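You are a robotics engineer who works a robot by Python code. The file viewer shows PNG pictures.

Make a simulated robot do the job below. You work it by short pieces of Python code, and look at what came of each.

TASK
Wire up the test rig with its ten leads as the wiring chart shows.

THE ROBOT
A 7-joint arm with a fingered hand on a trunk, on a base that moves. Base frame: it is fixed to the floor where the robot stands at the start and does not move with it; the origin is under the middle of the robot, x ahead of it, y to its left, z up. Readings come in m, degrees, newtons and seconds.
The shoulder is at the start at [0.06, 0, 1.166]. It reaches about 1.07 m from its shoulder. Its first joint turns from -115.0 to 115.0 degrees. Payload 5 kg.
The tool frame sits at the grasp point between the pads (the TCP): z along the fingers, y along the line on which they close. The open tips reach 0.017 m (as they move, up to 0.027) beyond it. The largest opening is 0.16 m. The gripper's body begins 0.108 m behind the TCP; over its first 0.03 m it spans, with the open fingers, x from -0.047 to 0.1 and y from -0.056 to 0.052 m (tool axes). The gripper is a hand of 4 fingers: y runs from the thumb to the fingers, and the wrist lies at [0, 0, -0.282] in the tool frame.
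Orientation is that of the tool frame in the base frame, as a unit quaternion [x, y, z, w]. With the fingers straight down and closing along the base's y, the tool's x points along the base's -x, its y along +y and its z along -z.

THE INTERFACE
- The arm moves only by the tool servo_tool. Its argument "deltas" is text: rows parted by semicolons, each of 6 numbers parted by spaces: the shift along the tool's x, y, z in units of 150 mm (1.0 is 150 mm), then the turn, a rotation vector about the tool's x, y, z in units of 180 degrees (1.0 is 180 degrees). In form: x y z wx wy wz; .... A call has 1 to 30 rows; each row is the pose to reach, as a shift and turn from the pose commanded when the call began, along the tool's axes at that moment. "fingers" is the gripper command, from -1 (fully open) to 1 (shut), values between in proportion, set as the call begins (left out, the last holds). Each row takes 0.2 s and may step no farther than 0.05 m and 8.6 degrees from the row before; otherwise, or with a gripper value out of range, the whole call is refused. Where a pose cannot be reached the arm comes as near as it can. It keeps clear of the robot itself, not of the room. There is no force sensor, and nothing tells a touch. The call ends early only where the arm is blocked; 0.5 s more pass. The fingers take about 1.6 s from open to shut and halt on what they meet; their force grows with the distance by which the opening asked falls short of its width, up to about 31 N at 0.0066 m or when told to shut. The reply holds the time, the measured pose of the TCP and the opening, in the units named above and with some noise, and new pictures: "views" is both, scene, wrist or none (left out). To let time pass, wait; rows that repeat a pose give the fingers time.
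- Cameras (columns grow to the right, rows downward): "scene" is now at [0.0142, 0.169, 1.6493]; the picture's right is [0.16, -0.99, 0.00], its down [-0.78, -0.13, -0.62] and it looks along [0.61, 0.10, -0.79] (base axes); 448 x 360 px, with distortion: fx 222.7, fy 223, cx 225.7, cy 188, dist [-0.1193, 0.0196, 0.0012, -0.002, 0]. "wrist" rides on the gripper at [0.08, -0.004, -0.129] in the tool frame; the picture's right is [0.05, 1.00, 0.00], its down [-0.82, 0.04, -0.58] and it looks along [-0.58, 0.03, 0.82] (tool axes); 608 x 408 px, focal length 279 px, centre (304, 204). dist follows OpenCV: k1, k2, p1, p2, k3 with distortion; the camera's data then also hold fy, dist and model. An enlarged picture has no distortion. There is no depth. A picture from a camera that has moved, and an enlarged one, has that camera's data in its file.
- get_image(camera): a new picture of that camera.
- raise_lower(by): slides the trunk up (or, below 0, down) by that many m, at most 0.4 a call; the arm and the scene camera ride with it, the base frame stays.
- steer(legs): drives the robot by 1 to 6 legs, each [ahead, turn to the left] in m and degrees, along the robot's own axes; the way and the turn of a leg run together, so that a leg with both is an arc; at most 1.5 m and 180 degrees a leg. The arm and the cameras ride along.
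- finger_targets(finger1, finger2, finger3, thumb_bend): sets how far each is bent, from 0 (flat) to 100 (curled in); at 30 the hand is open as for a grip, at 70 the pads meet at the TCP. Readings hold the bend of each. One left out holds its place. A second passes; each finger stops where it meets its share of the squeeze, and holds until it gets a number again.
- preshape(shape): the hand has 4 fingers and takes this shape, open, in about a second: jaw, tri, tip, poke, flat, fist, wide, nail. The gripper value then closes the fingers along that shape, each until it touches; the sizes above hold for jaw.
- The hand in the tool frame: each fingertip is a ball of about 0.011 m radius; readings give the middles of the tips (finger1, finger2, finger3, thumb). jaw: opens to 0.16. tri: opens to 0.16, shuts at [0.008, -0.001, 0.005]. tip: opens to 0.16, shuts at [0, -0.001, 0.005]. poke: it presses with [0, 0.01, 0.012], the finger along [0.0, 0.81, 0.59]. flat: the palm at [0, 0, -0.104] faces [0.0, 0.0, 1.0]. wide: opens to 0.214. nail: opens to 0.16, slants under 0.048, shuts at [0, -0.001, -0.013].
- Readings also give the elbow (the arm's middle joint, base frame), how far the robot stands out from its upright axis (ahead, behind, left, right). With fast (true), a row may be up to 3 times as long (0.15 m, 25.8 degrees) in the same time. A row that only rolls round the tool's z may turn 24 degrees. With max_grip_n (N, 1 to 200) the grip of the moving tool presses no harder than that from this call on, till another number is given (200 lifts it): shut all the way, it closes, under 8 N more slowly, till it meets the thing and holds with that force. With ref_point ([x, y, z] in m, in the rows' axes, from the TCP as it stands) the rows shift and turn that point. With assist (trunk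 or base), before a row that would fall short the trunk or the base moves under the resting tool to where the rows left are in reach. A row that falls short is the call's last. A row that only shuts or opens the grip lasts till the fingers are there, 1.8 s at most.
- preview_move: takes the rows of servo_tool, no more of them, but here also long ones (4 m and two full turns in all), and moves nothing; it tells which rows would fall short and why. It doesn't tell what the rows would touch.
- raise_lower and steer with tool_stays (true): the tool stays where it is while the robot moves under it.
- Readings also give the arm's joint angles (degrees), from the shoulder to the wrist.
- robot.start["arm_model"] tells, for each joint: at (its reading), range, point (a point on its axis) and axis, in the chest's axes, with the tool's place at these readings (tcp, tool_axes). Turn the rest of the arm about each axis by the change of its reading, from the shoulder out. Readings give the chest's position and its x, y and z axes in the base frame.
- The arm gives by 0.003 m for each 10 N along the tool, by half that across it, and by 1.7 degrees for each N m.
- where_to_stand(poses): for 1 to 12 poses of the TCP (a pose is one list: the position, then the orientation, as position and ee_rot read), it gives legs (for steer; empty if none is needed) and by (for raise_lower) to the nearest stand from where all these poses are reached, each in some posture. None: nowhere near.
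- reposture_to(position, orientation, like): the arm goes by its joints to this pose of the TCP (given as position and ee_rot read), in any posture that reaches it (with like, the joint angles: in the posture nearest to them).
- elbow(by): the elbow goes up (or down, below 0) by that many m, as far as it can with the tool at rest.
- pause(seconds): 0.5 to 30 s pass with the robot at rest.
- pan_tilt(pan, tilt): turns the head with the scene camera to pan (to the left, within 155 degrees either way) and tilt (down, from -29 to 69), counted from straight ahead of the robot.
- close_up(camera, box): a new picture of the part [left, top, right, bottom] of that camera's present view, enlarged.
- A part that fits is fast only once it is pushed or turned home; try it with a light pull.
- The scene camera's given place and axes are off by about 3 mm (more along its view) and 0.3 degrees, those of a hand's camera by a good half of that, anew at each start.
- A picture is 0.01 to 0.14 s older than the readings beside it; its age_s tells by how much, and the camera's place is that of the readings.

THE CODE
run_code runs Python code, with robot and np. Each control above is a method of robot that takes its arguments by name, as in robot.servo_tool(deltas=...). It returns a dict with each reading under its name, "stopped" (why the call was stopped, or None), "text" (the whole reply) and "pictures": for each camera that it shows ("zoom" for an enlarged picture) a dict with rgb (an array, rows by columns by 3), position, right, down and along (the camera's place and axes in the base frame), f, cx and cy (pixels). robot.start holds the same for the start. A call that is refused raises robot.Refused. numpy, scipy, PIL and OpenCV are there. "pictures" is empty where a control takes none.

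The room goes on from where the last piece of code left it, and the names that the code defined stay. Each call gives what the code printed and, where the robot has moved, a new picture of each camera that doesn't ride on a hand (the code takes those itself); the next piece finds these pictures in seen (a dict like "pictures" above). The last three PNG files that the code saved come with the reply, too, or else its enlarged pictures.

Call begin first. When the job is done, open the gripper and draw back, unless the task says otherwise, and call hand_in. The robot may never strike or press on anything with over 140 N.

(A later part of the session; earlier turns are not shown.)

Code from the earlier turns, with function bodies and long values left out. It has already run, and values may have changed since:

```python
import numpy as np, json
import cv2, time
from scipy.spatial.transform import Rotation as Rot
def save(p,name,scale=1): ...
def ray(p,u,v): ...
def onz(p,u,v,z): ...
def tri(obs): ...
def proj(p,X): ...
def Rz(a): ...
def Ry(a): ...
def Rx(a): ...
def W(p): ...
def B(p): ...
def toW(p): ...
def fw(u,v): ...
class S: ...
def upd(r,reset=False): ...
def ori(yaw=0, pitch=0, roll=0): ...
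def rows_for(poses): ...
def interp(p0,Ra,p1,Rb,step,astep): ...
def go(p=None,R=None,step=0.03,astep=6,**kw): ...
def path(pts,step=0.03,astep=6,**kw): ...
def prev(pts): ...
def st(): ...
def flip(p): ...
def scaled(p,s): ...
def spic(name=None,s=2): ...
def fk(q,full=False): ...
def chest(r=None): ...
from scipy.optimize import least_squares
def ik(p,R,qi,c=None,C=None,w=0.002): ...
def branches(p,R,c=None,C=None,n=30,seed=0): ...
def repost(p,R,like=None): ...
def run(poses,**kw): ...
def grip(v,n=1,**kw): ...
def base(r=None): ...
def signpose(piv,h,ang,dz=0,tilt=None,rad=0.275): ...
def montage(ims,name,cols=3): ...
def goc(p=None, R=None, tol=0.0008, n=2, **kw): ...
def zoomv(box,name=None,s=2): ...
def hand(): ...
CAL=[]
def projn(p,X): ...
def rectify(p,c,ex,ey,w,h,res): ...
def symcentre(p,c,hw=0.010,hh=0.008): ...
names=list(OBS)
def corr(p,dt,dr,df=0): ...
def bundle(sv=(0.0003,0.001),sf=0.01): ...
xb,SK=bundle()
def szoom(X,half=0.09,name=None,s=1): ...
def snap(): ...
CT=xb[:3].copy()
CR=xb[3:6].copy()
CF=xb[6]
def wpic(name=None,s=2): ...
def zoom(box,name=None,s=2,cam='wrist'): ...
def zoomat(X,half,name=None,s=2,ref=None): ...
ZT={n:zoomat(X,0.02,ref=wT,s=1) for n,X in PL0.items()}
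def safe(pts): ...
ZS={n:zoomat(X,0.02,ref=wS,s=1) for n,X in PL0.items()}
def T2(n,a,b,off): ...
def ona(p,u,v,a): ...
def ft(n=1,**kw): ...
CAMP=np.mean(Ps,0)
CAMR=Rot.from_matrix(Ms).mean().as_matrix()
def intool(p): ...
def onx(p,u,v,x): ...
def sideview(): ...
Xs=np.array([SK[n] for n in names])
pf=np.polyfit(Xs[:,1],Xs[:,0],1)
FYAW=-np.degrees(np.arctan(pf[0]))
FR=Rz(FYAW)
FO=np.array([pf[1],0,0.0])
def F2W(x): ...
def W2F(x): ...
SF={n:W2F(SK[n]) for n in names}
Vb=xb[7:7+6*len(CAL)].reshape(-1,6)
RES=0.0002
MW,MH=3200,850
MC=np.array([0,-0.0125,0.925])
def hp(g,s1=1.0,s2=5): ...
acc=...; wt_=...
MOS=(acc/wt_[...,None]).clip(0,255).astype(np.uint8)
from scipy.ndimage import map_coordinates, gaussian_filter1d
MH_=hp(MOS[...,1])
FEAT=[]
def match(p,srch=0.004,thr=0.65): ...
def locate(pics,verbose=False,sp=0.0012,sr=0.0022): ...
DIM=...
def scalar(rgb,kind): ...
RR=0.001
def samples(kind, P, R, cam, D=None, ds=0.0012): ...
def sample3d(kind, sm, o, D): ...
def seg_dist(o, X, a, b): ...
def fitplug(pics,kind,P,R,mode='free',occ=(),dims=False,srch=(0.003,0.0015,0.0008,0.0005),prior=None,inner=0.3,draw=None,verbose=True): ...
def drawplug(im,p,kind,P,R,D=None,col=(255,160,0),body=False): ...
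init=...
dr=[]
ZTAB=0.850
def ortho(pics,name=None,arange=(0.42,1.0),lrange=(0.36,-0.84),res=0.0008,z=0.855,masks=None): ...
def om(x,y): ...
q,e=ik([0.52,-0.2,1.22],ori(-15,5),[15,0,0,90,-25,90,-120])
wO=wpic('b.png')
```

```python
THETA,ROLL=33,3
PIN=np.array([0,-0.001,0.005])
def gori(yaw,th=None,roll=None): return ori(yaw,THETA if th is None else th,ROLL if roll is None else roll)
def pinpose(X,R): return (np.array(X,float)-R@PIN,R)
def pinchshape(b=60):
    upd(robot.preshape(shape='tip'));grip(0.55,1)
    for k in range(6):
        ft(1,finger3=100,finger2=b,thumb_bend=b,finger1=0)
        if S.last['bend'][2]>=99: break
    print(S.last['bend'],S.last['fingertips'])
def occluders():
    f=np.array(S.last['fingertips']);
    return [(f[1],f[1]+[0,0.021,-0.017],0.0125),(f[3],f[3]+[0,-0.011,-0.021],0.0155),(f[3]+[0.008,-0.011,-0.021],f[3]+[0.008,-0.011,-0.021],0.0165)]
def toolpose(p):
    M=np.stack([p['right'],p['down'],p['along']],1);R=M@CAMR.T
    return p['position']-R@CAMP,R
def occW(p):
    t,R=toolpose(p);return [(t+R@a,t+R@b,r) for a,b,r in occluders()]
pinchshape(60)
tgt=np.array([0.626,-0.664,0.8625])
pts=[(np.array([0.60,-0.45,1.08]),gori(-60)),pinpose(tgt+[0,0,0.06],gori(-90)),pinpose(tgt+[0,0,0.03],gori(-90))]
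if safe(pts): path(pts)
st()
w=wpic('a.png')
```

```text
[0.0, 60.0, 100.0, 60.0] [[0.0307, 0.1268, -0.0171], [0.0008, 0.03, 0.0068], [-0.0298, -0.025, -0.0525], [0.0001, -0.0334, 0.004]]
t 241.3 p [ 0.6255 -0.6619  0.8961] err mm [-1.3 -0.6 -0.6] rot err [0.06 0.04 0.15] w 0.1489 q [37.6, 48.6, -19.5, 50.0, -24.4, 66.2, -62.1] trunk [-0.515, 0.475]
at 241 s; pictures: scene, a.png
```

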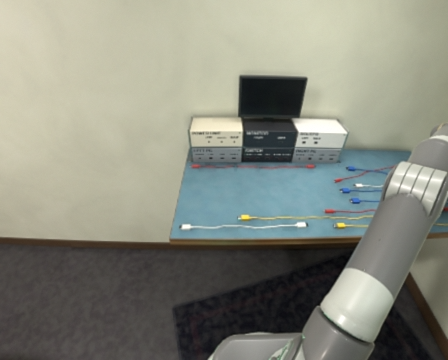

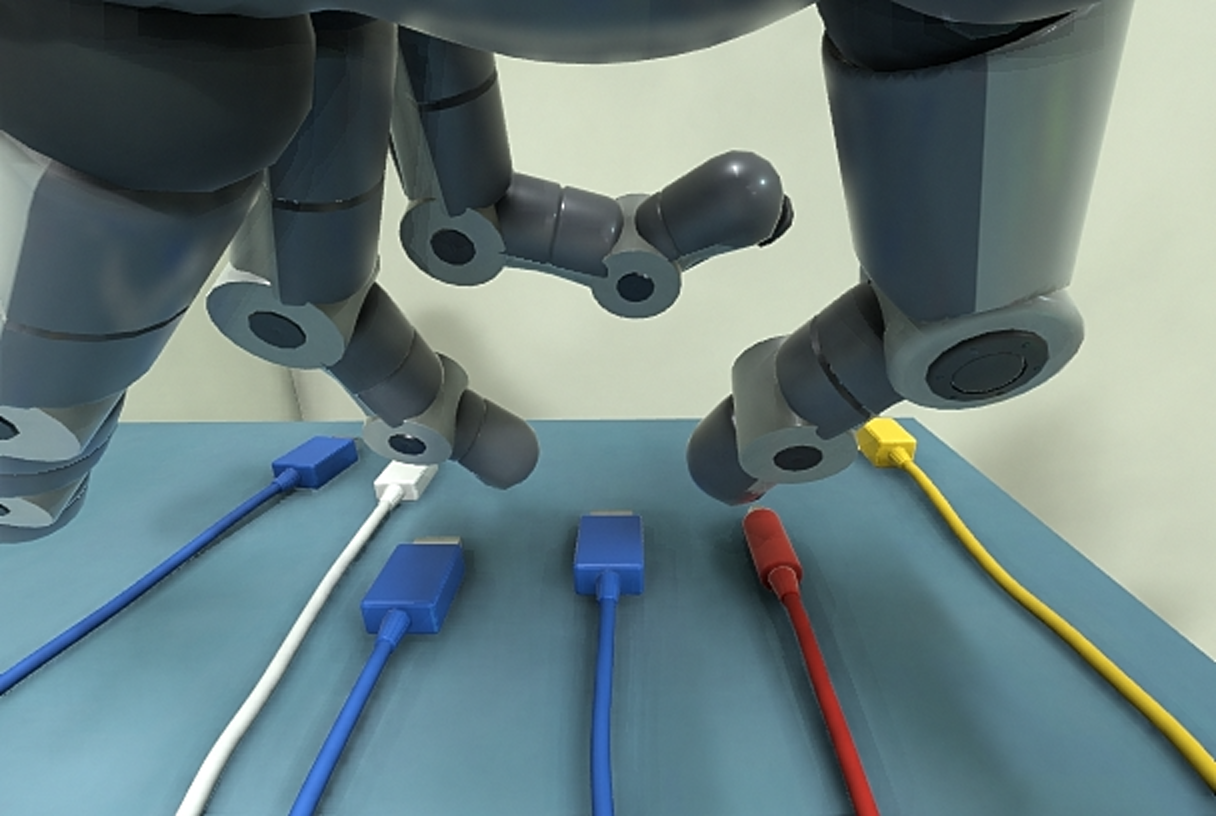

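```python
DIM['red']['L']=0.027;DIM['white']['H']=0.008;DIM['yel']['W']=0.014;DIM['yel']['H']=0.012
THR=dict(blue=85,red=55,yel=60,white=85)
def hullpts(kind):
    D=DIM[kind]
    if kind=='red': return np.array([(x,D['W']/2*np.cos(a),D['W']/2*np.sin(a)) for x in(0,-D['L']) for a in np.linspace(0,2*np.pi,12,endpoint=False)])
    return np.array([(x,a*D['W']/2,b*D['H']/2) for x in(0,-D['L']) for a in(-1,1) for b in(-1,1)])
def bootpts(kind):
    L=DIM[kind]['L'];return np.array([(x,r*np.cos(a),r*np.sin(a)) for x,r in((-L,0.0034),(-L-0.0095,0.0025)) for a in np.linspace(0,2*np.pi,8,endpoint=False)])
def maskof(p,kind,ds):
    s=scalar(p['rgb'],kind);thr=THR[kind]
    if kind=='white':
        x=p['rgb'].astype(np.float32);m=(x[...,0]>0.86*x[...,2])&(x[...,0]>115)
    else: m=s>thr
    h,w=m.shape
    return cv2.resize(m.astype(np.float32),(w//ds,h//ds),interpolation=cv2.INTER_AREA)*2-1
def overlap(p,mk,ds,kind,P,R):
    c=np.zeros(mk.shape,np.uint8)
    for pts in (hullpts(kind),bootpts(kind)):
        uv=(projn(p,P+pts@R.T)+.5)/ds-.5
        cv2.fillConvexPoly(c,cv2.convexHull((uv*8).astype(np.int32)),1,cv2.LINE_8,3)
    return float(mk[c>0].sum())
def findplug(p,kind,cxy,yaw,span=0.012,yspan=25):
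    # cxy: middle of the body
    D=DIM[kind];ds=max(1,int(p['f']/500));mk=maskof(p,kind,ds);z=ZTAB+D['H']/2
    def pose(x): R=Rz(x[2]);return np.array([x[0],x[1],z])+R@[D['L']/2,0,0],R
    best=np.array([cxy[0],cxy[1],yaw],float)
    for sp,ys,n in((span,yspan,7),(span/3,yspan/2,5),(span/8,yspan/5,5)):
        cand=[best+[a,b,c] for a in np.linspace(-sp,sp,n) for b in np.linspace(-sp,sp,n) for c in np.linspace(-ys,ys,5)]
        best=max(cand,key=lambda x:overlap(p,mk,ds,kind,*pose(x)))
    return pose(best)
def eul(R): return Rot.from_matrix(R).as_euler('ZYX',degrees=True)
def seeplug(kind,cxy,yaw,span=0.012,yspan=25,name=None,P=None,R=None,dims=False):
    w=wpic()
    if P is None: P,R=findplug(w,kind,cxy,yaw,span,yspan)
    z=zoomat(P-R@[DIM[kind]['L']/2,0,0],0.02,ref=w,s=1);dr=[]
    P,R,info=fitplug([z],kind,P,R,mode='table',occ=occW(z),draw=dr,dims=dims,srch=(0.002,0.001,0.0005))
    S.dr=dr[0] if dr else z['rgb'];S.z=z;S.w=w
    if name: save(S.dr,name)
    return P,R,info
t=time.time();P,R,info=seeplug('blue',(0.626,-0.67),-90,name='a.png',dims=True);print(P.round(4),eul(R).round(1),info,time.time()-t)
P2,R2,info=fitplug([S.z],'blue',P,R,occ=occW(S.z),srch=(0.001,0.0005));print(P2.round(4),eul(R2).round(1),info)
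```

```text
[ 0.6263 -0.6802  0.8555] [-89.2   0.    0. ] {'n': 92, 'inl': 91, 'rms': 0.034, 'D': {'L': np.float64(28.01), 'W': np.float64(19.78), 'H': np.float64(9.44)}} 3.5507924556732178
[ 0.6265 -0.6822  0.8534] [-89.1   1.1   0.1] {'n': 92, 'inl': 85, 'rms': 0.046}
at 241 s; pictures: a.png
```

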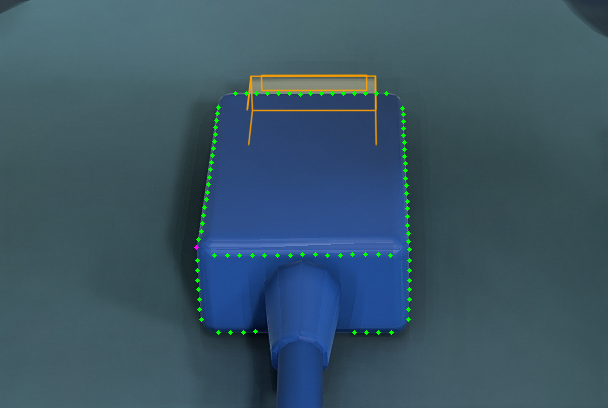

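```python
DIM['blue']['H']=0.0103;DIM['blue']['L']=0.0272;DIM['blue']['W']=0.0199
kind='blue';yaw=eul(R)[0];Pp=P.copy();Rp=R.copy()
G=Pp-Rp@[DIM[kind]['L']-0.009,0,0];G[2]=ZTAB+0.0125
ft(1,finger2=63,thumb_bend=63)
Rgp=gori(yaw)
def plug_in_tool(z,P,R):
    t,Rt=toolpose(z);return Rt.T@(P-t),Rt.T@R
for dz in (0.012,0.005,0.003,0.002,0.001,0.0,-0.001):
    go(*pinpose(G+[0,0,dz],Rgp),step=0.008);robot.pause(seconds=0.5)
    w=wpic();z=zoomat(Pp-Rp@[0.013,0,0],0.02,ref=w,s=1);dr=[]
    P1,R1,info=fitplug([z],kind,Pp,Rp,occ=occW(z),srch=(0.002,0.001,0.0005),inner=0,draw=dr,prior=(0.01,0.3))
    pt,Rt=plug_in_tool(z,P1,R1)
    print(dz,'plug by cmd pose',((S.p+S.R@pt)*1000).round(2),'by cam',(P1*1000).round(1),eul(R1).round(1),'read err',((S.mp-S.p)*1000).round(1),info,S.last['fingertips'][1],S.last['fingertips'][3])
save(dr[0],'a.png');save(w,'b.png')
```

```text
0.012 plug by cmd pose [ 629.32 -681.57  854.17] by cam [ 626.2 -682.3  854.5] [-89.1  -0.5  -0. ] read err [-1.2 -1.5  0.3] {'n': 75, 'inl': 69, 'rms': 0.032} [0.0, 0.0241, 0.0057] [0.0002, -0.0277, 0.004]
0.005 plug by cmd pose [ 629.23 -682.61  853.4 ] by cam [ 627.3 -683.1  853.9] [-89.2  -0.5  -0.1] read err [-1.5 -0.1  1.1] {'n': 75, 'inl': 69, 'rms': 0.033} [0.0, 0.0241, 0.0057] [0.0002, -0.0277, 0.004]
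0.003 plug by cmd pose [ 628.85 -682.36  852.42] by cam [ 626.9 -683.2  854.4] [-89.3  -0.6  -0.1] read err [-0.7 -0.2  2.1] {'n': 75, 'inl': 68, 'rms': 0.032} [0.0, 0.0241, 0.0057] [0.0002, -0.0277, 0.004]
0.002 plug by cmd pose [ 628.2  -681.9   851.91] by cam [ 626.8 -681.   855.3] [-89.3  -0.6  -0.1] read err [0.2 0.5 1.1] {'n': 75, 'inl': 69, 'rms': 0.036} [0.0, 0.0241, 0.0057] [-0.0005, -0.0271, 0.0033]
0.001 plug by cmd pose [ 628.43 -681.9   851.1 ] by cam [ 625.4 -683.   855. ] [-89.3  -0.6  -0.2] read err [ 0.5 -0.7  0.6] {'n': 75, 'inl': 69, 'rms': 0.033} [0.0, 0.0241, 0.0057] [0.0005, -0.0294, 0.0003]
0.0 plug by cmd pose [ 629.41 -682.19  848.82] by cam [ 626.2 -682.4  855. ] [-89.3  -0.6  -0.1] read err [-0.7 -1.4  5.6] {'n': 75, 'inl': 69, 'rms': 0.031} [0.0, 0.0241, 0.0057] [0.0, -0.024, 0.0054]
-0.001 plug by cmd pose [ 629.62 -682.12  847.86] by cam [ 626.2 -682.4  855. ] [-89.4  -0.5  -0.3] read err [-1.4  0.6  5.6] {'n': 75, 'inl': 69, 'rms': 0.031} [0.0, 0.0241, 0.0057] [0.0, -0.024, 0.0054]
at 250 s; pictures: scene, a.png, b.png
```

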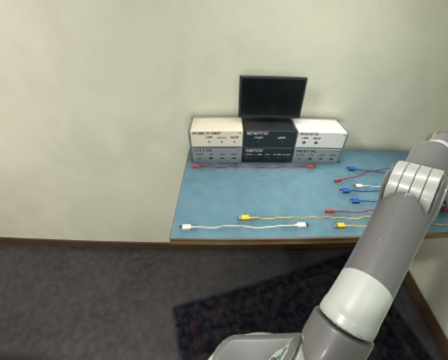

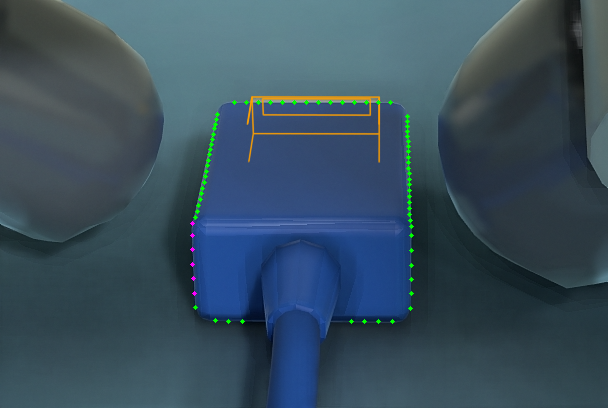

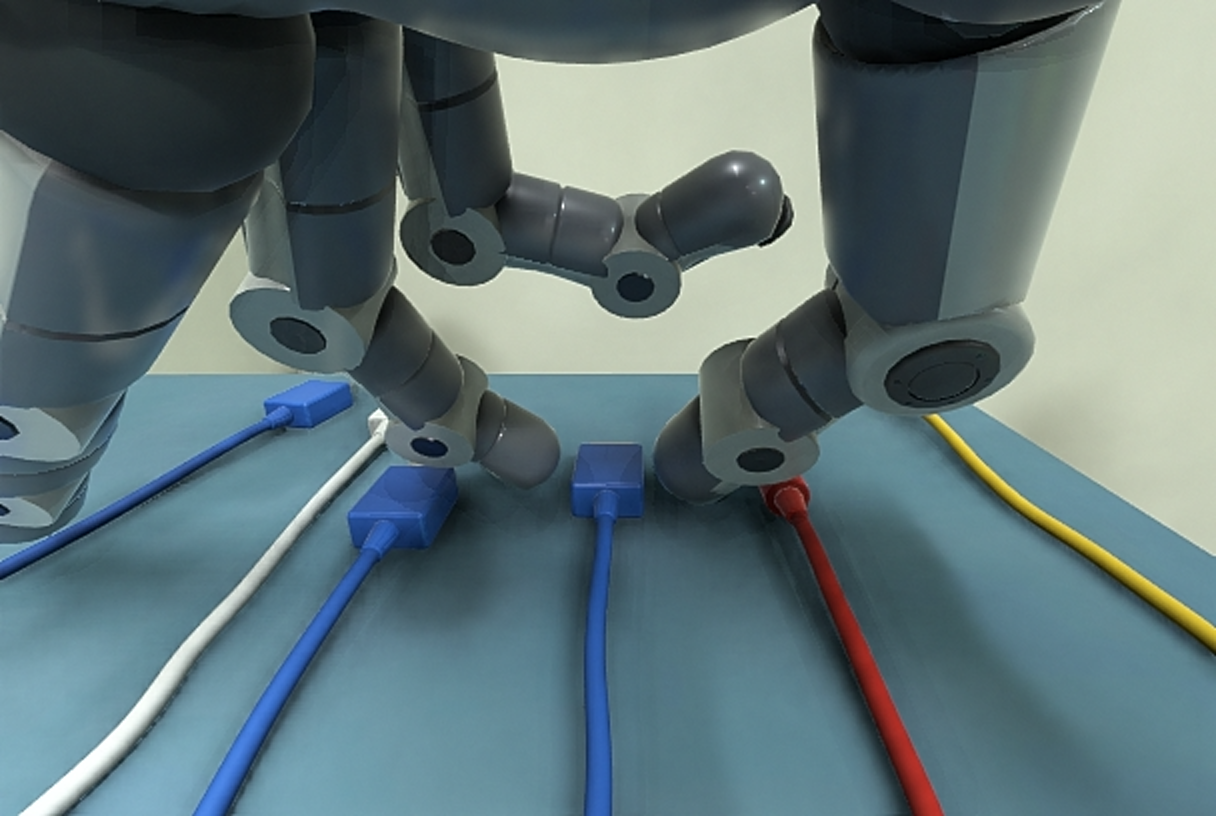

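```python
def inhand(kind,pt,Rt,name=None,prior=(0.005,8),srch=(0.0025,0.0012,0.0006,0.0004),inner=0,w=None):
    w=w or wpic();t,R=toolpose(w)
    z=zoomat(t+R@(pt-Rt@[DIM[kind]['L']/2,0,0]),0.02,ref=w,s=1);zt=intool(z);dr=[]
    p1,R1,info=fitplug([zt],kind,pt,Rt,occ=occluders(),srch=srch,inner=inner,draw=dr,prior=prior)
    S.dr=dr[0] if dr else z['rgb'];S.w=w;S.z=z
    if name: save(S.dr,name)
    return p1,R1,info
def show(tag,pt,Rt,info):
    print(tag,'tool',(pt*1000).round(2),'world ypr',eul(S.R@Rt).round(1),info,S.last['bend'],S.last['fingertips'][1],S.last['fingertips'][3])
go(*pinpose(G+[0,0,0.0075],Rgp));go(*pinpose(G+[0,0,0.0042],Rgp));ims=[]
pt,Rt,info=inhand(kind,pt,Rt,prior=(0.01,1));show('open',pt,Rt,info);ims.append(S.dr)
ft(1,finger2=72,thumb_bend=72);ft(1,finger2=72,thumb_bend=72)
pt,Rt,info=inhand(kind,pt,Rt);show('shut',pt,Rt,info);ims.append(S.dr)
go(S.p+[0,0,0.015],step=0.005)
pt,Rt,info=inhand(kind,pt,Rt);show('lift',pt,Rt,info);ims.append(S.dr)
upd(robot.pause(seconds=3))
pt,Rt,info=inhand(kind,pt,Rt);show('wait',pt,Rt,info);ims.append(S.dr)
montage(ims,'a.png',2)
```

```text
open tool [-9.76 -0.42 28.16] world ypr [-89.1  -0.6   0. ] {'n': 62, 'inl': 55, 'rms': 0.029} [0.0, 63.0, 100.0, 66.0] [0.0, 0.0241, 0.0057] [0.0, -0.024, 0.0054]
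fit: too few edges 0
shut tool [-9.76 -0.42 28.16] world ypr [-89.1  -0.6   0. ] {'n': 0, 'rms': 9, 'inl': 0} [0.0, 68.0, 100.0, 72.0] [-0.0003, 0.0155, 0.0066] [-0.0001, -0.0113, 0.003]
fit: too few edges 1
lift tool [-9.76 -0.42 28.16] world ypr [-89.1  -0.6   0. ] {'n': 0, 'rms': 9, 'inl': 0} [0.0, 72.0, 100.0, 66.0] [-0.0002, 0.0072, 0.0042] [-0.0003, -0.0164, 0.0019]
fit: too few edges 0
wait tool [-9.76 -0.42 28.16] world ypr [-89.1  -0.6   0. ] {'n': 0, 'rms': 9, 'inl': 0} [0.0, 73.0, 100.0, 38.0] [0.0003, 0.0046, 0.003] [-0.0007, -0.0236, 0.003]
at 258 s; pictures: scene, a.png
```

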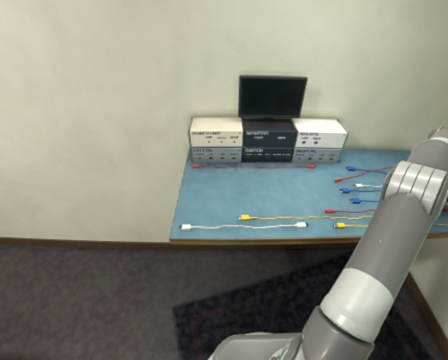

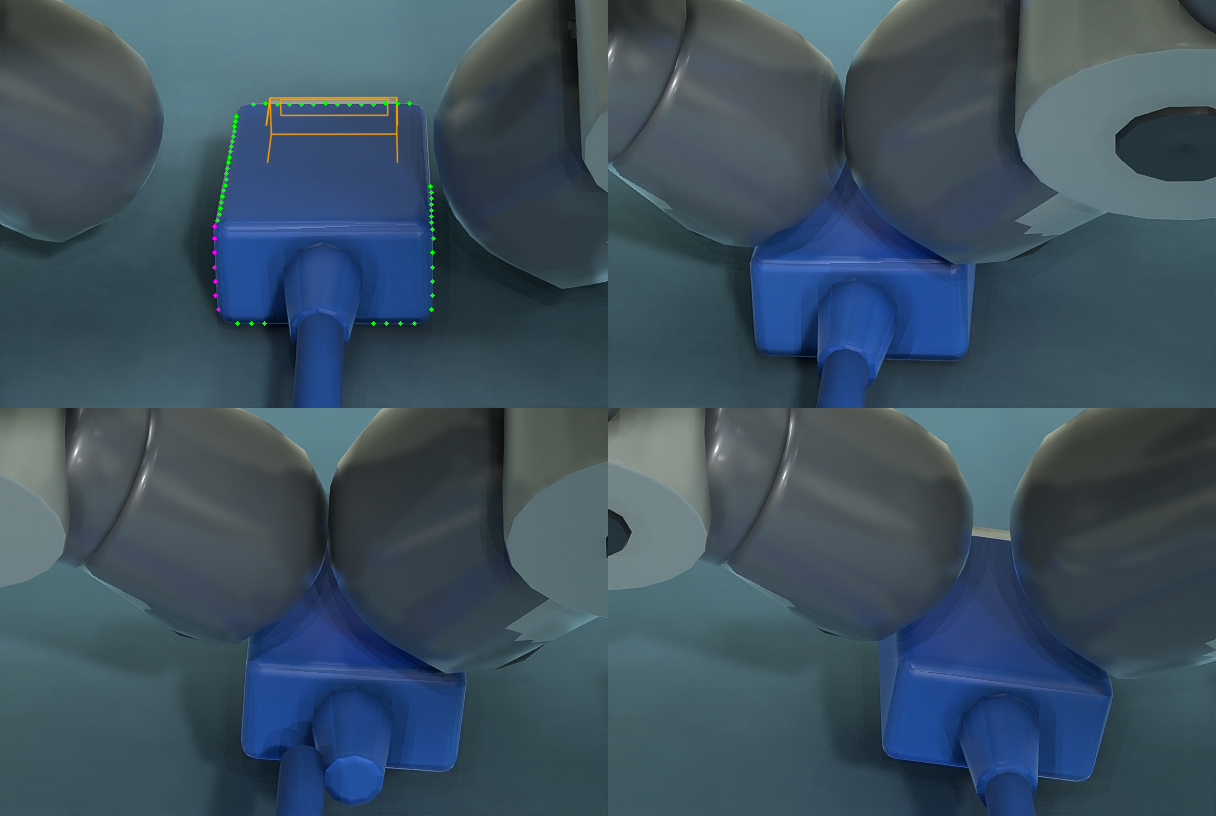

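```python
w=wpic();z=zoom([430,340,850,620],'a.png')
robot.pan_tilt(pan=-50,tilt=35)
szoom(S.mp,0.06,'b.png',2);print(S.last['text'])
```

```text
clock: 257.7
position: [0.9076, -0.0549, 0.8854]
ee_rot: [0.383, 0.878, -0.089, 0.271]
gripper_width: 0.1394
shape: fingers
bend: [0.0, 73.0, 100.0, 38.0]
fingertips: [[0.0307, 0.1268, -0.0171], [0.0003, 0.0046, 0.003], [-0.0298, -0.0246, -0.0529], [-0.0007, -0.0236, 0.003]]
joint angles: [37.5, 48.5, -19.2, 51.8, -24.0, 64.0, -61.3]
elbow: [0.4034, 0.099, 1.1346]
trunk travel left (down, up): [-0.515, 0.475]
robot x, y, heading: [0.0454, 0.0405, 43.5]
stands out: [0.704, 0.302, 0.345, 0.686]
chest position: [0.0452, 0.0406, 0.9123]
chest axes: [[0.727, 0.6867, -0.0001], [-0.6867, 0.727, 0.0002], [0.0002, -0.0001, 1.0]]
head pan, tilt: [0.0, 42.0]
at 259 s; pictures: scene, a.png, b.png
```

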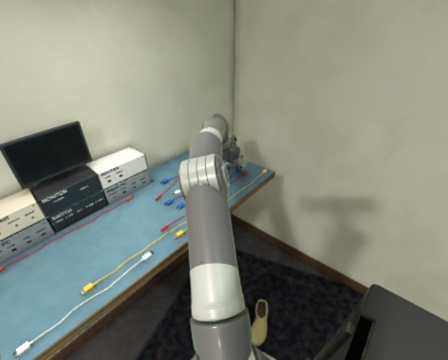

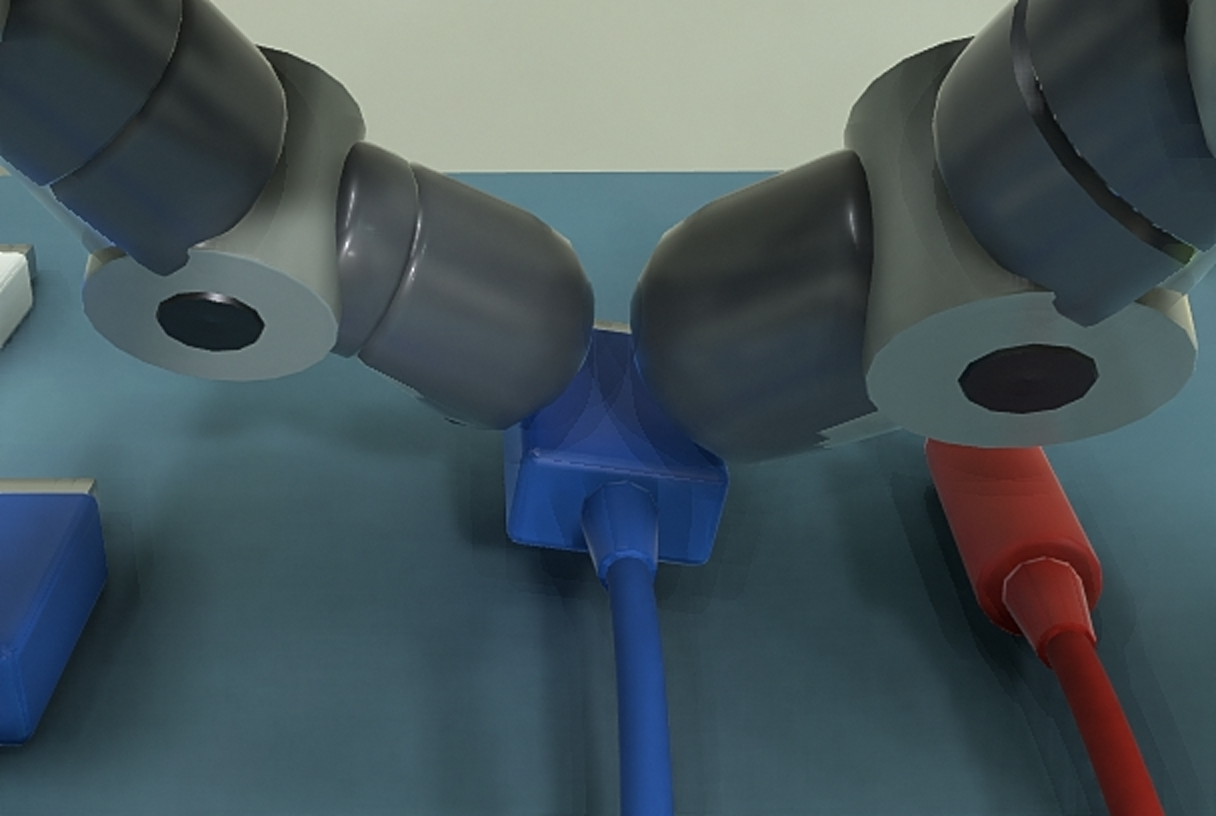

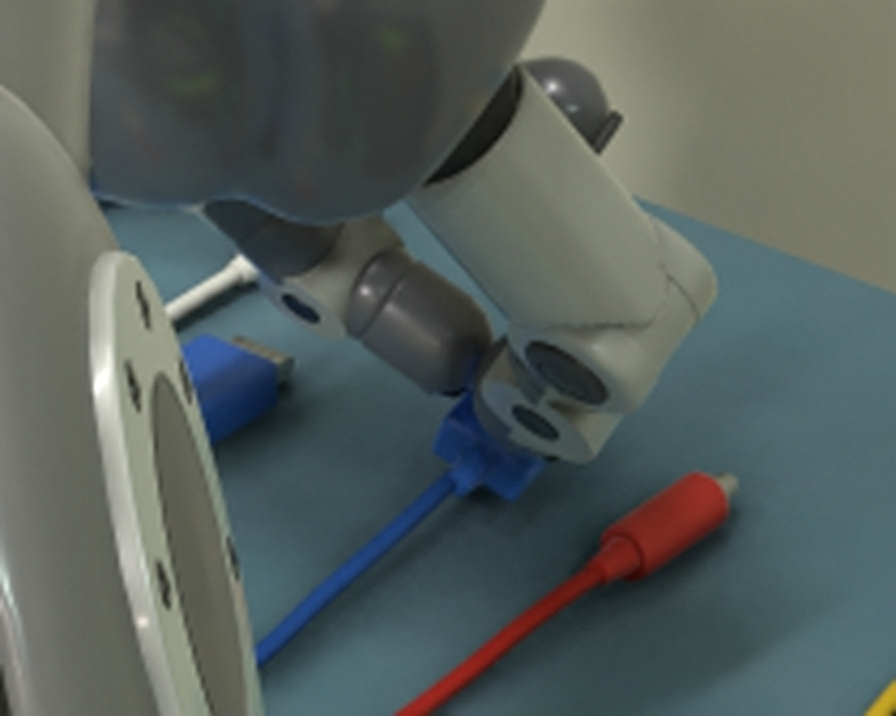

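```python
zt=intool(z)
def pnp(p,X,uv,P0,R0_):
    def f(x): return (projn(p,P0+x[:3]+np.array(X)@(R0_@Rot.from_rotvec(x[3:]).as_matrix()).T)-np.array(uv)).ravel()
    s=least_squares(f,np.zeros(6));return P0+s.x[:3],R0_@Rot.from_rotvec(s.x[3:]).as_matrix(),s.fun.round(1)
L,Wd,H=0.0268,0.0195,0.0098
p1,R1,e=pnp(zt,[(-L,Wd/2,H/2),(-L,-Wd/2,H/2),(-L,-Wd/2,-H/2),(-L,Wd/2,-H/2),(-L-0.0095,0,0)],[(524,452),(728,470),(710,565),(509,541),(626,574)],pt,Rt)
dr=[];p1,R1,info=fitplug([zt],'blue',p1,R1,srch=(0.0008,0.0005,0.0004),inner=0.2,draw=dr);save(dr[0],'a.png')
print(p1*1000,eul(S.R@R1),e,info)
for f_ in S.last['fingertips']: print((R1.T@(np.array(f_)-p1)*1000).round(1))
print('plug z in world',(S.mp+S.mR@p1))
for k_ in range(2):
    upd(robot.pause(seconds=3));print(S.last['bend'],S.last['fingertips'])
```

```text
[-6.42611572 -6.71563771 27.44728548] [-86.17047582  -1.36319123  10.28993281] [-2.   1.4  2.   5.1  0.6 -3.4 -1.3  0.3  0.7 -3.3] {'n': 49, 'inl': 49, 'rms': 0.043}
[-47.7 137.5   0.7]
[-18.   14.4  15.5]
[-23.4  -6.2  82.1]
[-18.6 -13.5  19.7]
plug z in world [ 0.62089237 -0.67955963  0.86557877]
[0.0, 76.0, 100.0, 58.0] [[0.0307, 0.1268, -0.0171], [-0.0003, -0.0038, -0.0014], [-0.0298, -0.0246, -0.0529], [0.0002, -0.0267, -0.0019]]
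[0.0, 77.0, 100.0, 60.0] [[0.0307, 0.1268, -0.0171], [0.0004, -0.0058, -0.0028], [-0.0298, -0.0246, -0.0529], [0.0007, -0.0275, -0.0031]]
at 265 s; pictures: scene, a.png
```

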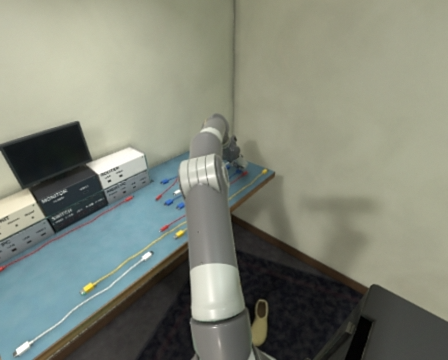

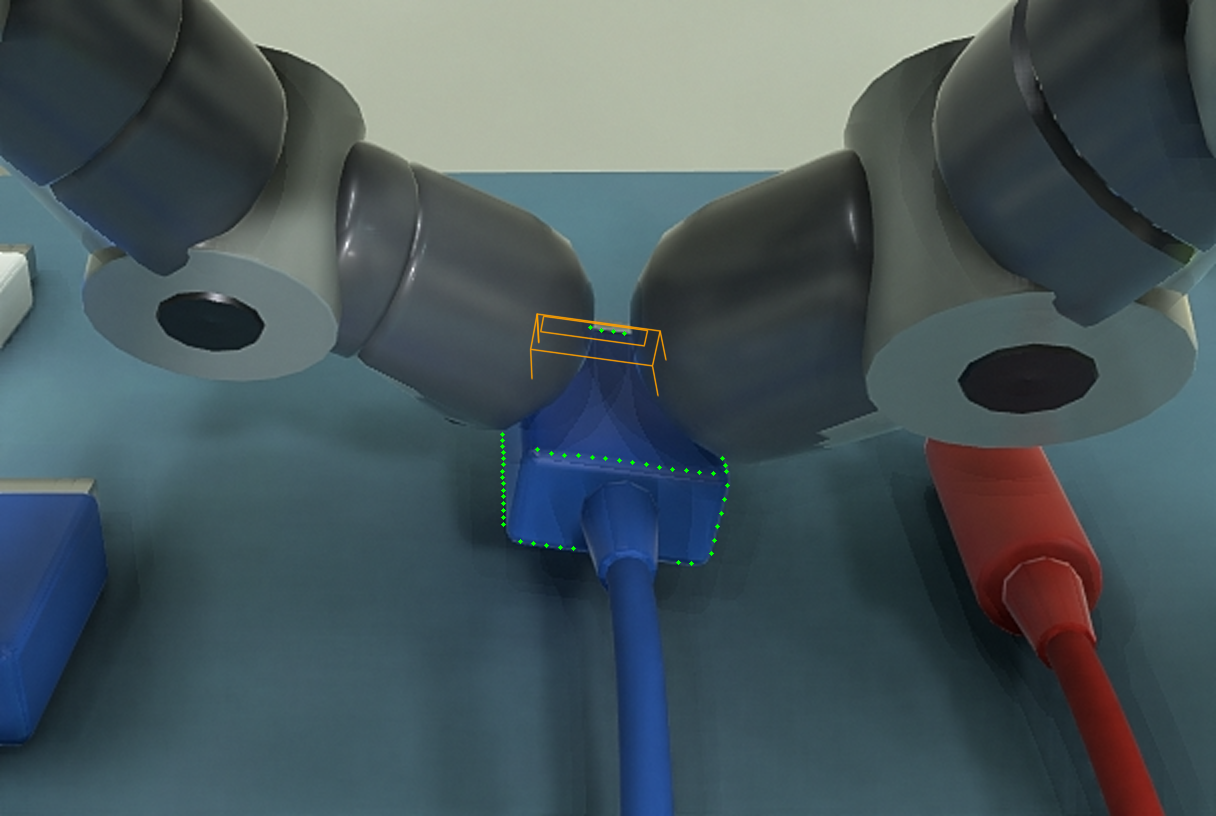

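```python
i1=zoom([430,340,850,620],None,1)['rgb']
go(S.p-[0,0,0.009],step=0.004)
i2=zoom([430,340,850,620],None,1)['rgb']
r=ft(1,finger2=63,thumb_bend=60);print(r['bend'],r['fingertips'])
go(S.p+[0,0,0.025],step=0.008)
i3=zoom([430,340,850,620],None,1)['rgb']
montage([i1,i2,i3],'a.png',2)
```

```text
[0.0, 63.0, 100.0, 60.0] [[0.0307, 0.1268, -0.0171], [-0.0007, 0.0236, 0.0058], [-0.0298, -0.0246, -0.0529], [0.0, -0.0327, 0.004]]
at 269 s; pictures: scene, a.png
```

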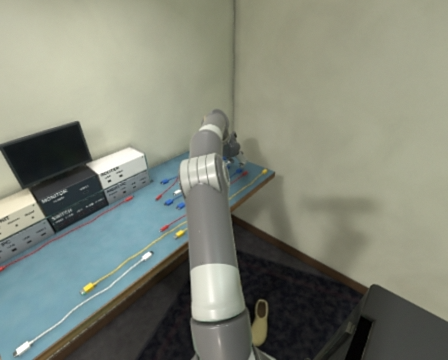

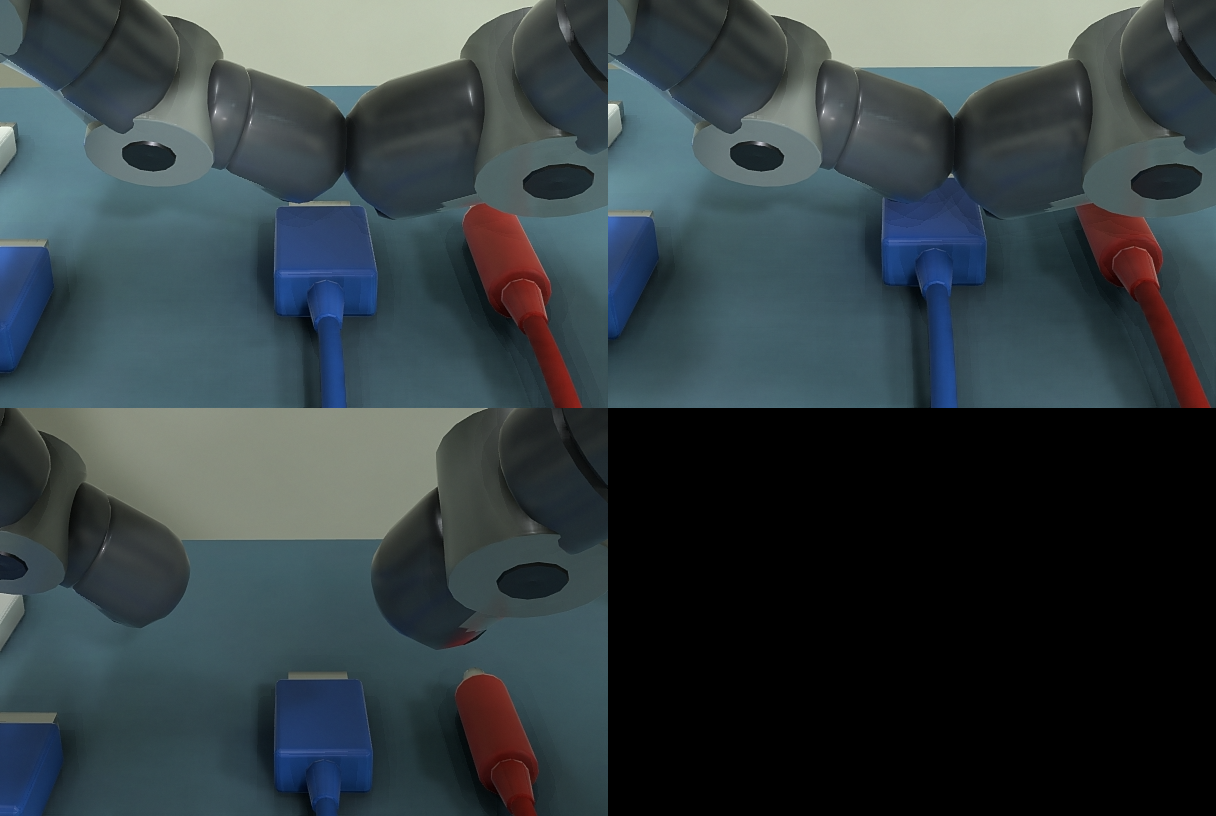

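```python
upd(robot.preshape(shape='tip'));grip(0.55,2);print(S.last['gripper_width'],S.last['fingertips'])
Pp,Rp,info=seeplug(kind,(0.620,-0.666),-90);print(Pp,eul(Rp),info)
yaw=eul(Rp)[0]
G=Pp-Rp@[DIM[kind]['L']-0.008,0,0];G[2]=ZTAB
Rgp=gori(yaw,26,-2)
go(*pinpose(G+[0,0,0.03],Rgp));robot.pause(seconds=0.5)
P1,R1,info=seeplug(kind,None,None,P=Pp,R=Rp);pt,Rt=plug_in_tool(S.z,P1,R1)
Pc=S.p+S.R@pt;print('plug by cmd',Pc,P1)
G=Pc-Rp@[DIM[kind]['L']-0.008,0,0];G[2]=ZTAB
for dz in (0.020,0.017,0.0155,0.014,0.013):
    p_,R_=pinpose(G+[0,0,dz],Rgp);pt=pt-S.R.T@(p_-S.p)
    go(p_,R_,step=0.008);robot.pause(seconds=0.5)
    pt,Rt,info=inhand(kind,pt,Rt,prior=(0.01,0.3))
    print(dz,'plug by cmd pose',((S.p+S.R@pt)*1000).round(2),'PIN in plug',(Rt.T@(PIN-pt)*1000).round(1),'read err',((S.mp-S.p)*1000).round(1),info['inl'],S.last['fingertips'])
save(S.dr,'a.png')
```

```text
0.0355 [[0.0294, 0.1255, -0.0152], [-0.0001, 0.0274, 0.0058], [-0.03, 0.1245, -0.0155], [-0.0002, -0.0305, 0.0044]]
[ 0.61622835 -0.68219609  0.85515   ] [-88.26950149   0.           0.        ] {'n': 89, 'inl': 48, 'rms': 0.071}
plug by cmd [ 0.61794881 -0.68102009  0.8551914 ] [ 0.61539352 -0.68206463  0.85515   ]
0.02 plug by cmd pose [ 617.95 -682.46  854.18] PIN in plug [-20.6  -0.2  15.9] read err [-0.6 -1.2  0.4] 69 [[0.0302, 0.1241, -0.0147], [-0.0001, 0.0274, 0.0058], [-0.03, 0.1245, -0.0155], [-0.0002, -0.0305, 0.0044]]
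0.017 plug by cmd pose [ 617.85 -682.8   854.73] PIN in plug [-20.9  -0.1  12.4] read err [-0.6 -0.6 -0.5] 69 [[0.0302, 0.1241, -0.0147], [-0.0001, 0.0274, 0.0058], [-0.03, 0.1245, -0.0155], [-0.0002, -0.0305, 0.0044]]
0.0155 plug by cmd pose [ 617.12 -683.4   853.79] PIN in plug [-21.5   0.7  11.8] read err [-1.2  0.7  1.6] 71 [[0.0302, 0.1241, -0.0147], [-0.0001, 0.0274, 0.0058], [-0.03, 0.1245, -0.0155], [-0.0002, -0.0305, 0.0044]]
0.014 plug by cmd pose [ 617.02 -683.5   852.31] PIN in plug [-21.6   0.7  11.8] read err [-1.2  0.9  2.9] 66 [[0.0302, 0.1241, -0.0147], [-0.0001, 0.0274, 0.0058], [-0.03, 0.1245, -0.0155], [-0.0002, -0.0305, 0.0044]]
0.013 plug by cmd pose [ 617.19 -683.6   851.04] PIN in plug [-21.7   0.6  12. ] read err [-1.1  0.9  3.9] 69 [[0.0302, 0.1241, -0.0147], [-0.0001, 0.0274, 0.0058], [-0.03, 0.1245, -0.0155], [-0.0002, -0.0305, 0.0044]]
at 280 s; pictures: scene, a.png
```

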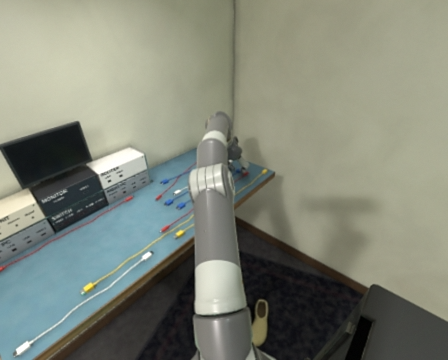

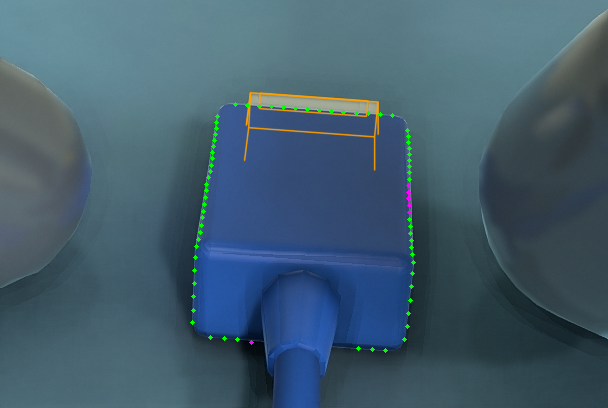

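```python
go(*pinpose(G+[0,0,0.0158],Rgp));robot.pause(seconds=0.5)
wpic('a.png');szoom(S.mp,0.05,'b.png',2);
```

```text
at 281 s; pictures: scene, a.png, b.png
```

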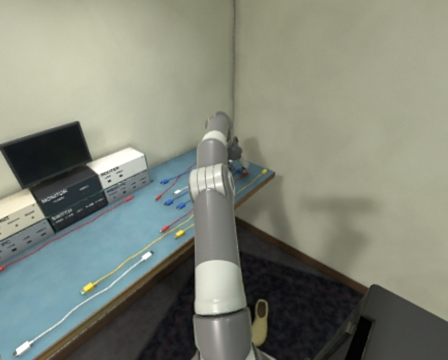

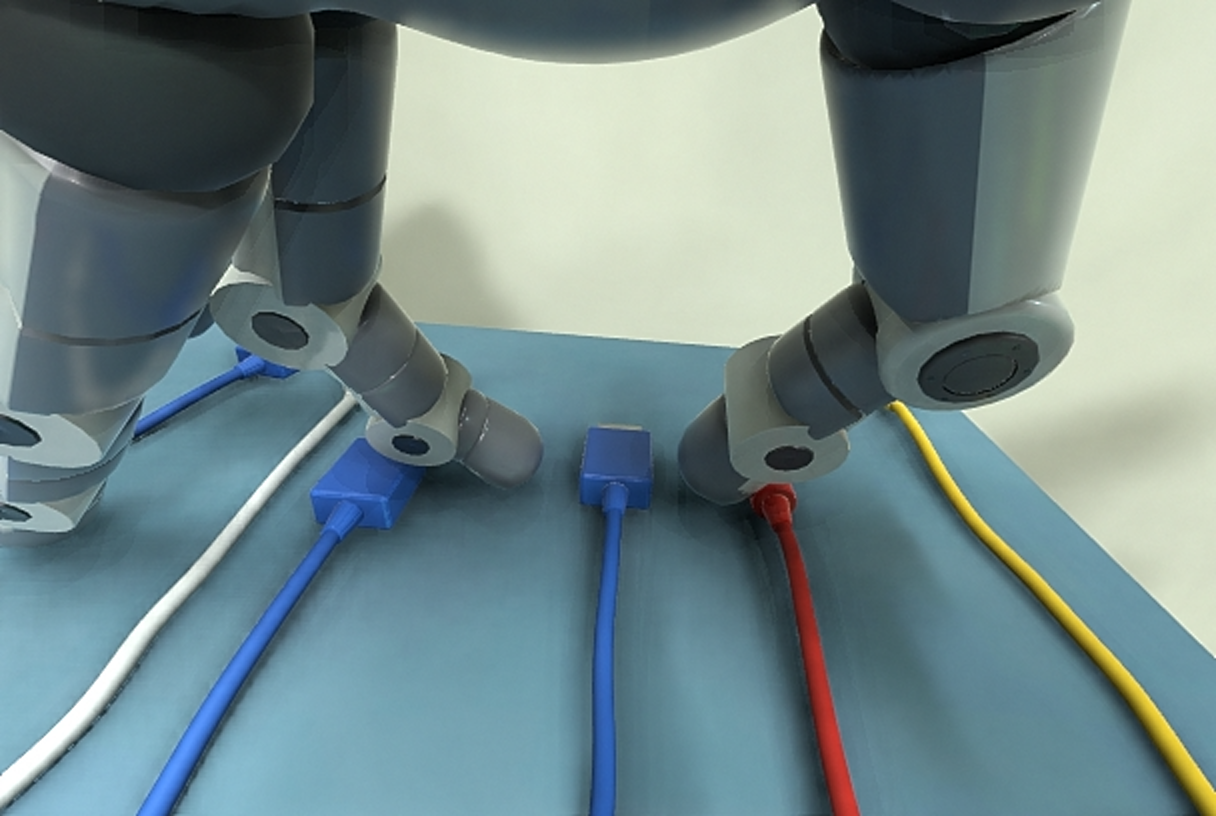

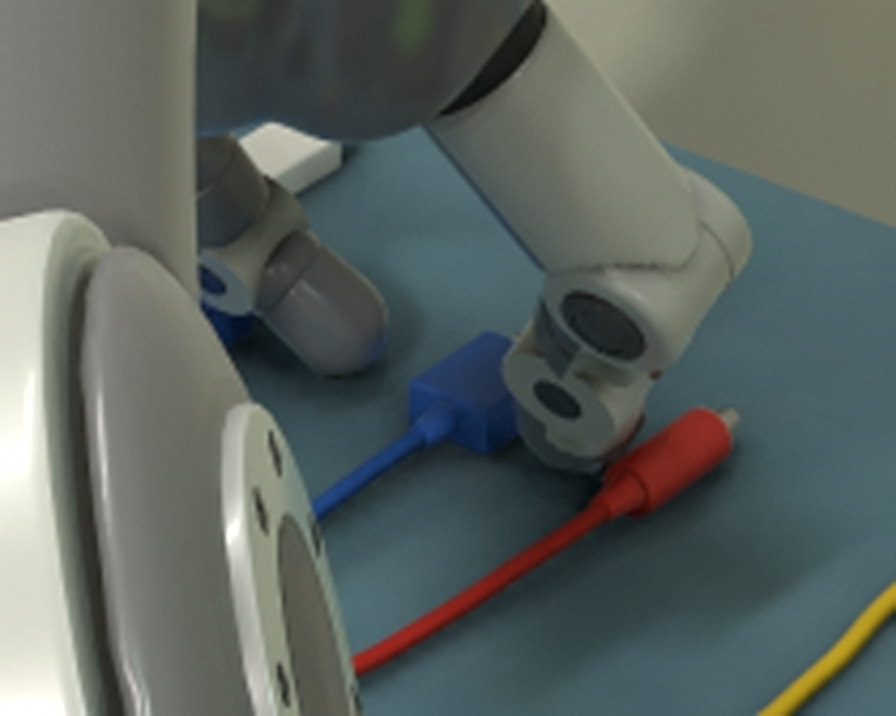

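```python
def occluders():
    f=np.array(S.last['fingertips'])+[0,0,0.002]
    return [(f[1],f[1]+[0,0.021,-0.019],0.0118),(f[3],f[3]+[0,-0.011,-0.023],0.0142)]
ims=[]
def chk(tag,prior=(0.005,8),inner=0.15):
    global pt,Rt
    pt,Rt,info=inhand(kind,pt,Rt,prior=prior,inner=inner)
    f=np.array(S.last['fingertips'])
    print(tag,'tool',(pt*1000).round(2),'ypr',eul(S.R@Rt).round(1),'f',(Rt.T@(f[1]-pt)*1000).round(1),'th',(Rt.T@(f[3]-pt)*1000).round(1),info,'w',S.last['gripper_width'],S.last['bend']);ims.append(S.dr)
go(*pinpose(G+[0,0,0.0165],Rgp))
grip(1,1,max_grip_n=12);grip(1,3);chk('shut')
go(S.p+[0,0,0.012],step=0.004);chk('lift')
upd(robot.pause(seconds=4));chk('wait')
upd(robot.pause(seconds=4));chk('wait')
montage(ims,'a.png',2)
```

```text
shut tool [-14.78  -0.36  26.02] ypr [-87.7  -0.6   8.1] f [-22.3  17.    8.6] th [-23.7 -15.9  16.8] {'n': 35, 'inl': 34, 'rms': 0.037} w 0.0132 [12.0, 68.0, 13.0, 66.0]
fit: too few edges 3
lift tool [-14.78  -0.36  26.02] ypr [-87.7  -0.6   8.1] f [-22.   13.    9.2] th [-22.7 -11.5  15. ] {'n': 0, 'rms': 9, 'inl': 0} w 0.003 [3.0, 70.0, 3.0, 69.0]
fit: too few edges 2
wait tool [-14.78  -0.36  26.02] ypr [-87.7  -0.6   8.1] f [-21.4  11.3  10.5] th [-22.7  -5.7  14.9] {'n': 0, 'rms': 9, 'inl': 0} w 0.0 [27.0, 71.0, 19.0, 70.0]
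fit: too few edges 1
wait tool [-14.78  -0.36  26.02] ypr [-87.7  -0.6   8.1] f [-21.4  11.3  10.5] th [-22.7  -5.7  14.9] {'n': 0, 'rms': 9, 'inl': 0} w 0.0 [27.0, 71.0, 19.0, 70.0]
at 293 s; pictures: scene, a.png
```

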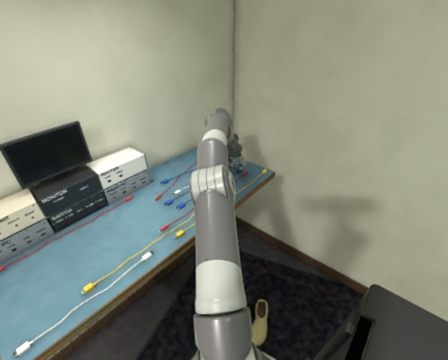

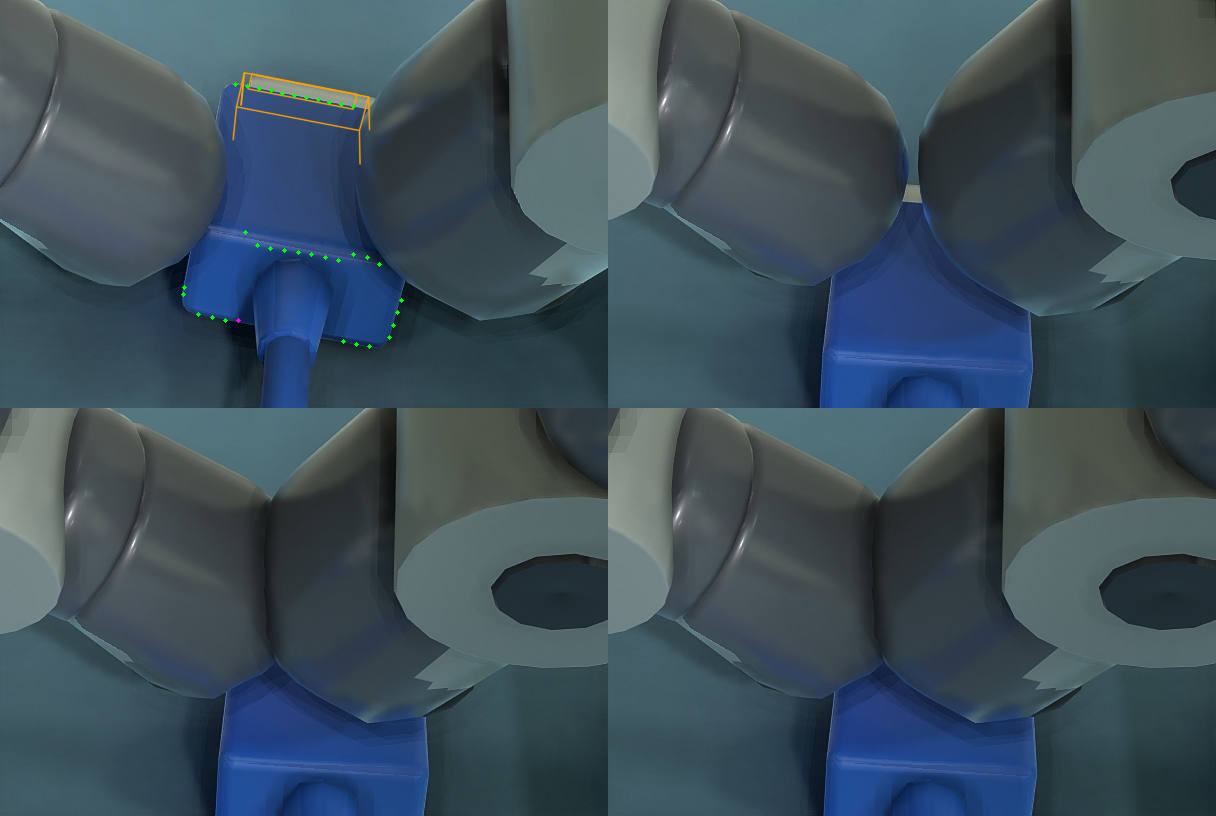

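```python
grip(0.5,1);go(S.p+[0,0,0.02],step=0.01)
upd(robot.preshape(shape='nail'));grip(0.6,2);print(S.last['gripper_width'],S.last['fingertips'])
Pp,Rp,info=seeplug(kind,(0.617,-0.668),-90);print(Pp,eul(Rp),info)
z=zoom([430,340,850,620]);zt=intool(z);im=z['rgb'].copy()
for t,r_ in((S.last['fingertips'][1],0.0105),(S.last['fingertips'][3],0.013)):
    uv=projn(zt,t);d=(t-CAMP)@zt['along'];cv2.circle(im,tuple(int(x) for x in uv),int(r_/d*zt['f']),(255,255,0),1)
save(im,'a.png')
PIN=np.array([0,-0.001,-0.001])
yaw=eul(Rp)[0];Rgp=gori(yaw,20,4)
pt,Rt=plug_in_tool(S.z,Pp,Rp);Pc=S.p+S.R@pt
G=Pc-Rp@[DIM[kind]['L']-0.009,0,0];G[2]=ZTAB
def mv(p_,R_,**kw):
    # move while the plug stays on the table
    global pt,Rt
    Pw,Rw=S.p+S.R@pt,S.R@Rt;go(p_,R_,**kw);pt,Rt=S.R.T@(Pw-S.p),S.R.T@Rw
for dz in (0.016,0.010,0.008,0.006,0.0045,0.003):
    mv(*pinpose(G+[0,0,dz],Rgp),step=0.008);robot.pause(seconds=0.5)
    pt,Rt,info=inhand(kind,pt,Rt,prior=(0.01,0.3))
    print(dz,'plug by cmd pose',((S.p+S.R@pt)*1000).round(2),'PIN in plug',(Rt.T@(PIN-pt)*1000).round(1),'read err',((S.mp-S.p)*1000).round(1),info['inl'],S.last['fingertips'])
save(S.w,'b.png')
```

```text
0.0335 [[0.0304, 0.1241, -0.0142], [-0.0001, 0.0273, -0.0124], [-0.0295, 0.1232, -0.0128], [0.0, -0.0293, -0.0138]]
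[ 0.61344509 -0.68272955  0.85515   ] [-87.95258988   0.           0.        ] {'n': 90, 'inl': 74, 'rms': 0.078}
0.016 plug by cmd pose [ 615.88 -682.33  855.08] PIN in plug [-18.8  -1.   10.9] read err [-0.3 -0.7 -0.1] 75 [[0.0298, 0.1245, -0.0149], [-0.0001, 0.0273, -0.0124], [-0.0295, 0.1232, -0.0128], [0.0, -0.0293, -0.0138]]
0.01 plug by cmd pose [ 616.86 -683.31  852.09] PIN in plug [-19.8  -1.9   7.9] read err [-1.6 -1.1  2.6] 72 [[0.0298, 0.1245, -0.0149], [-0.0001, 0.0273, -0.0124], [-0.0295, 0.1232, -0.0128], [0.0006, -0.0284, -0.0145]]
0.008 plug by cmd pose [ 616.94 -683.69  849.82] PIN in plug [-20.2  -2.    8.1] read err [-1.7 -0.5  5.1] 75 [[0.0298, 0.1245, -0.0149], [-0.0001, 0.0273, -0.0124], [-0.0295, 0.1232, -0.0128], [0.0, -0.0279, -0.0134]]
0.006 plug by cmd pose [ 616.79 -684.1   847.72] PIN in plug [-20.7  -1.9   8.2] read err [-0.1  1.1  6.6] 75 [[0.0298, 0.1245, -0.0149], [-0.0001, 0.0273, -0.0124], [-0.0295, 0.1232, -0.0128], [-0.0001, -0.0286, -0.0135]]
0.0045 plug by cmd pose [ 616.61 -683.99  846.29] PIN in plug [-20.5  -1.7   8.1] read err [0.  1.1 8.3] 74 [[0.0298, 0.1245, -0.0149], [-0.0001, 0.0273, -0.0124], [-0.0295, 0.1232, -0.0128], [-0.0001, -0.0286, -0.0135]]
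0.003 plug by cmd pose [ 616.57 -683.81  844.94] PIN in plug [-20.4  -1.6   8. ] read err [0.  0.9 9.7] 73 [[0.0298, 0.1245, -0.0149], [-0.0001, 0.0273, -0.0124], [-0.0295, 0.1232, -0.0128], [-0.0001, -0.0286, -0.0135]]
at 307 s; pictures: scene, a.png, b.png
```

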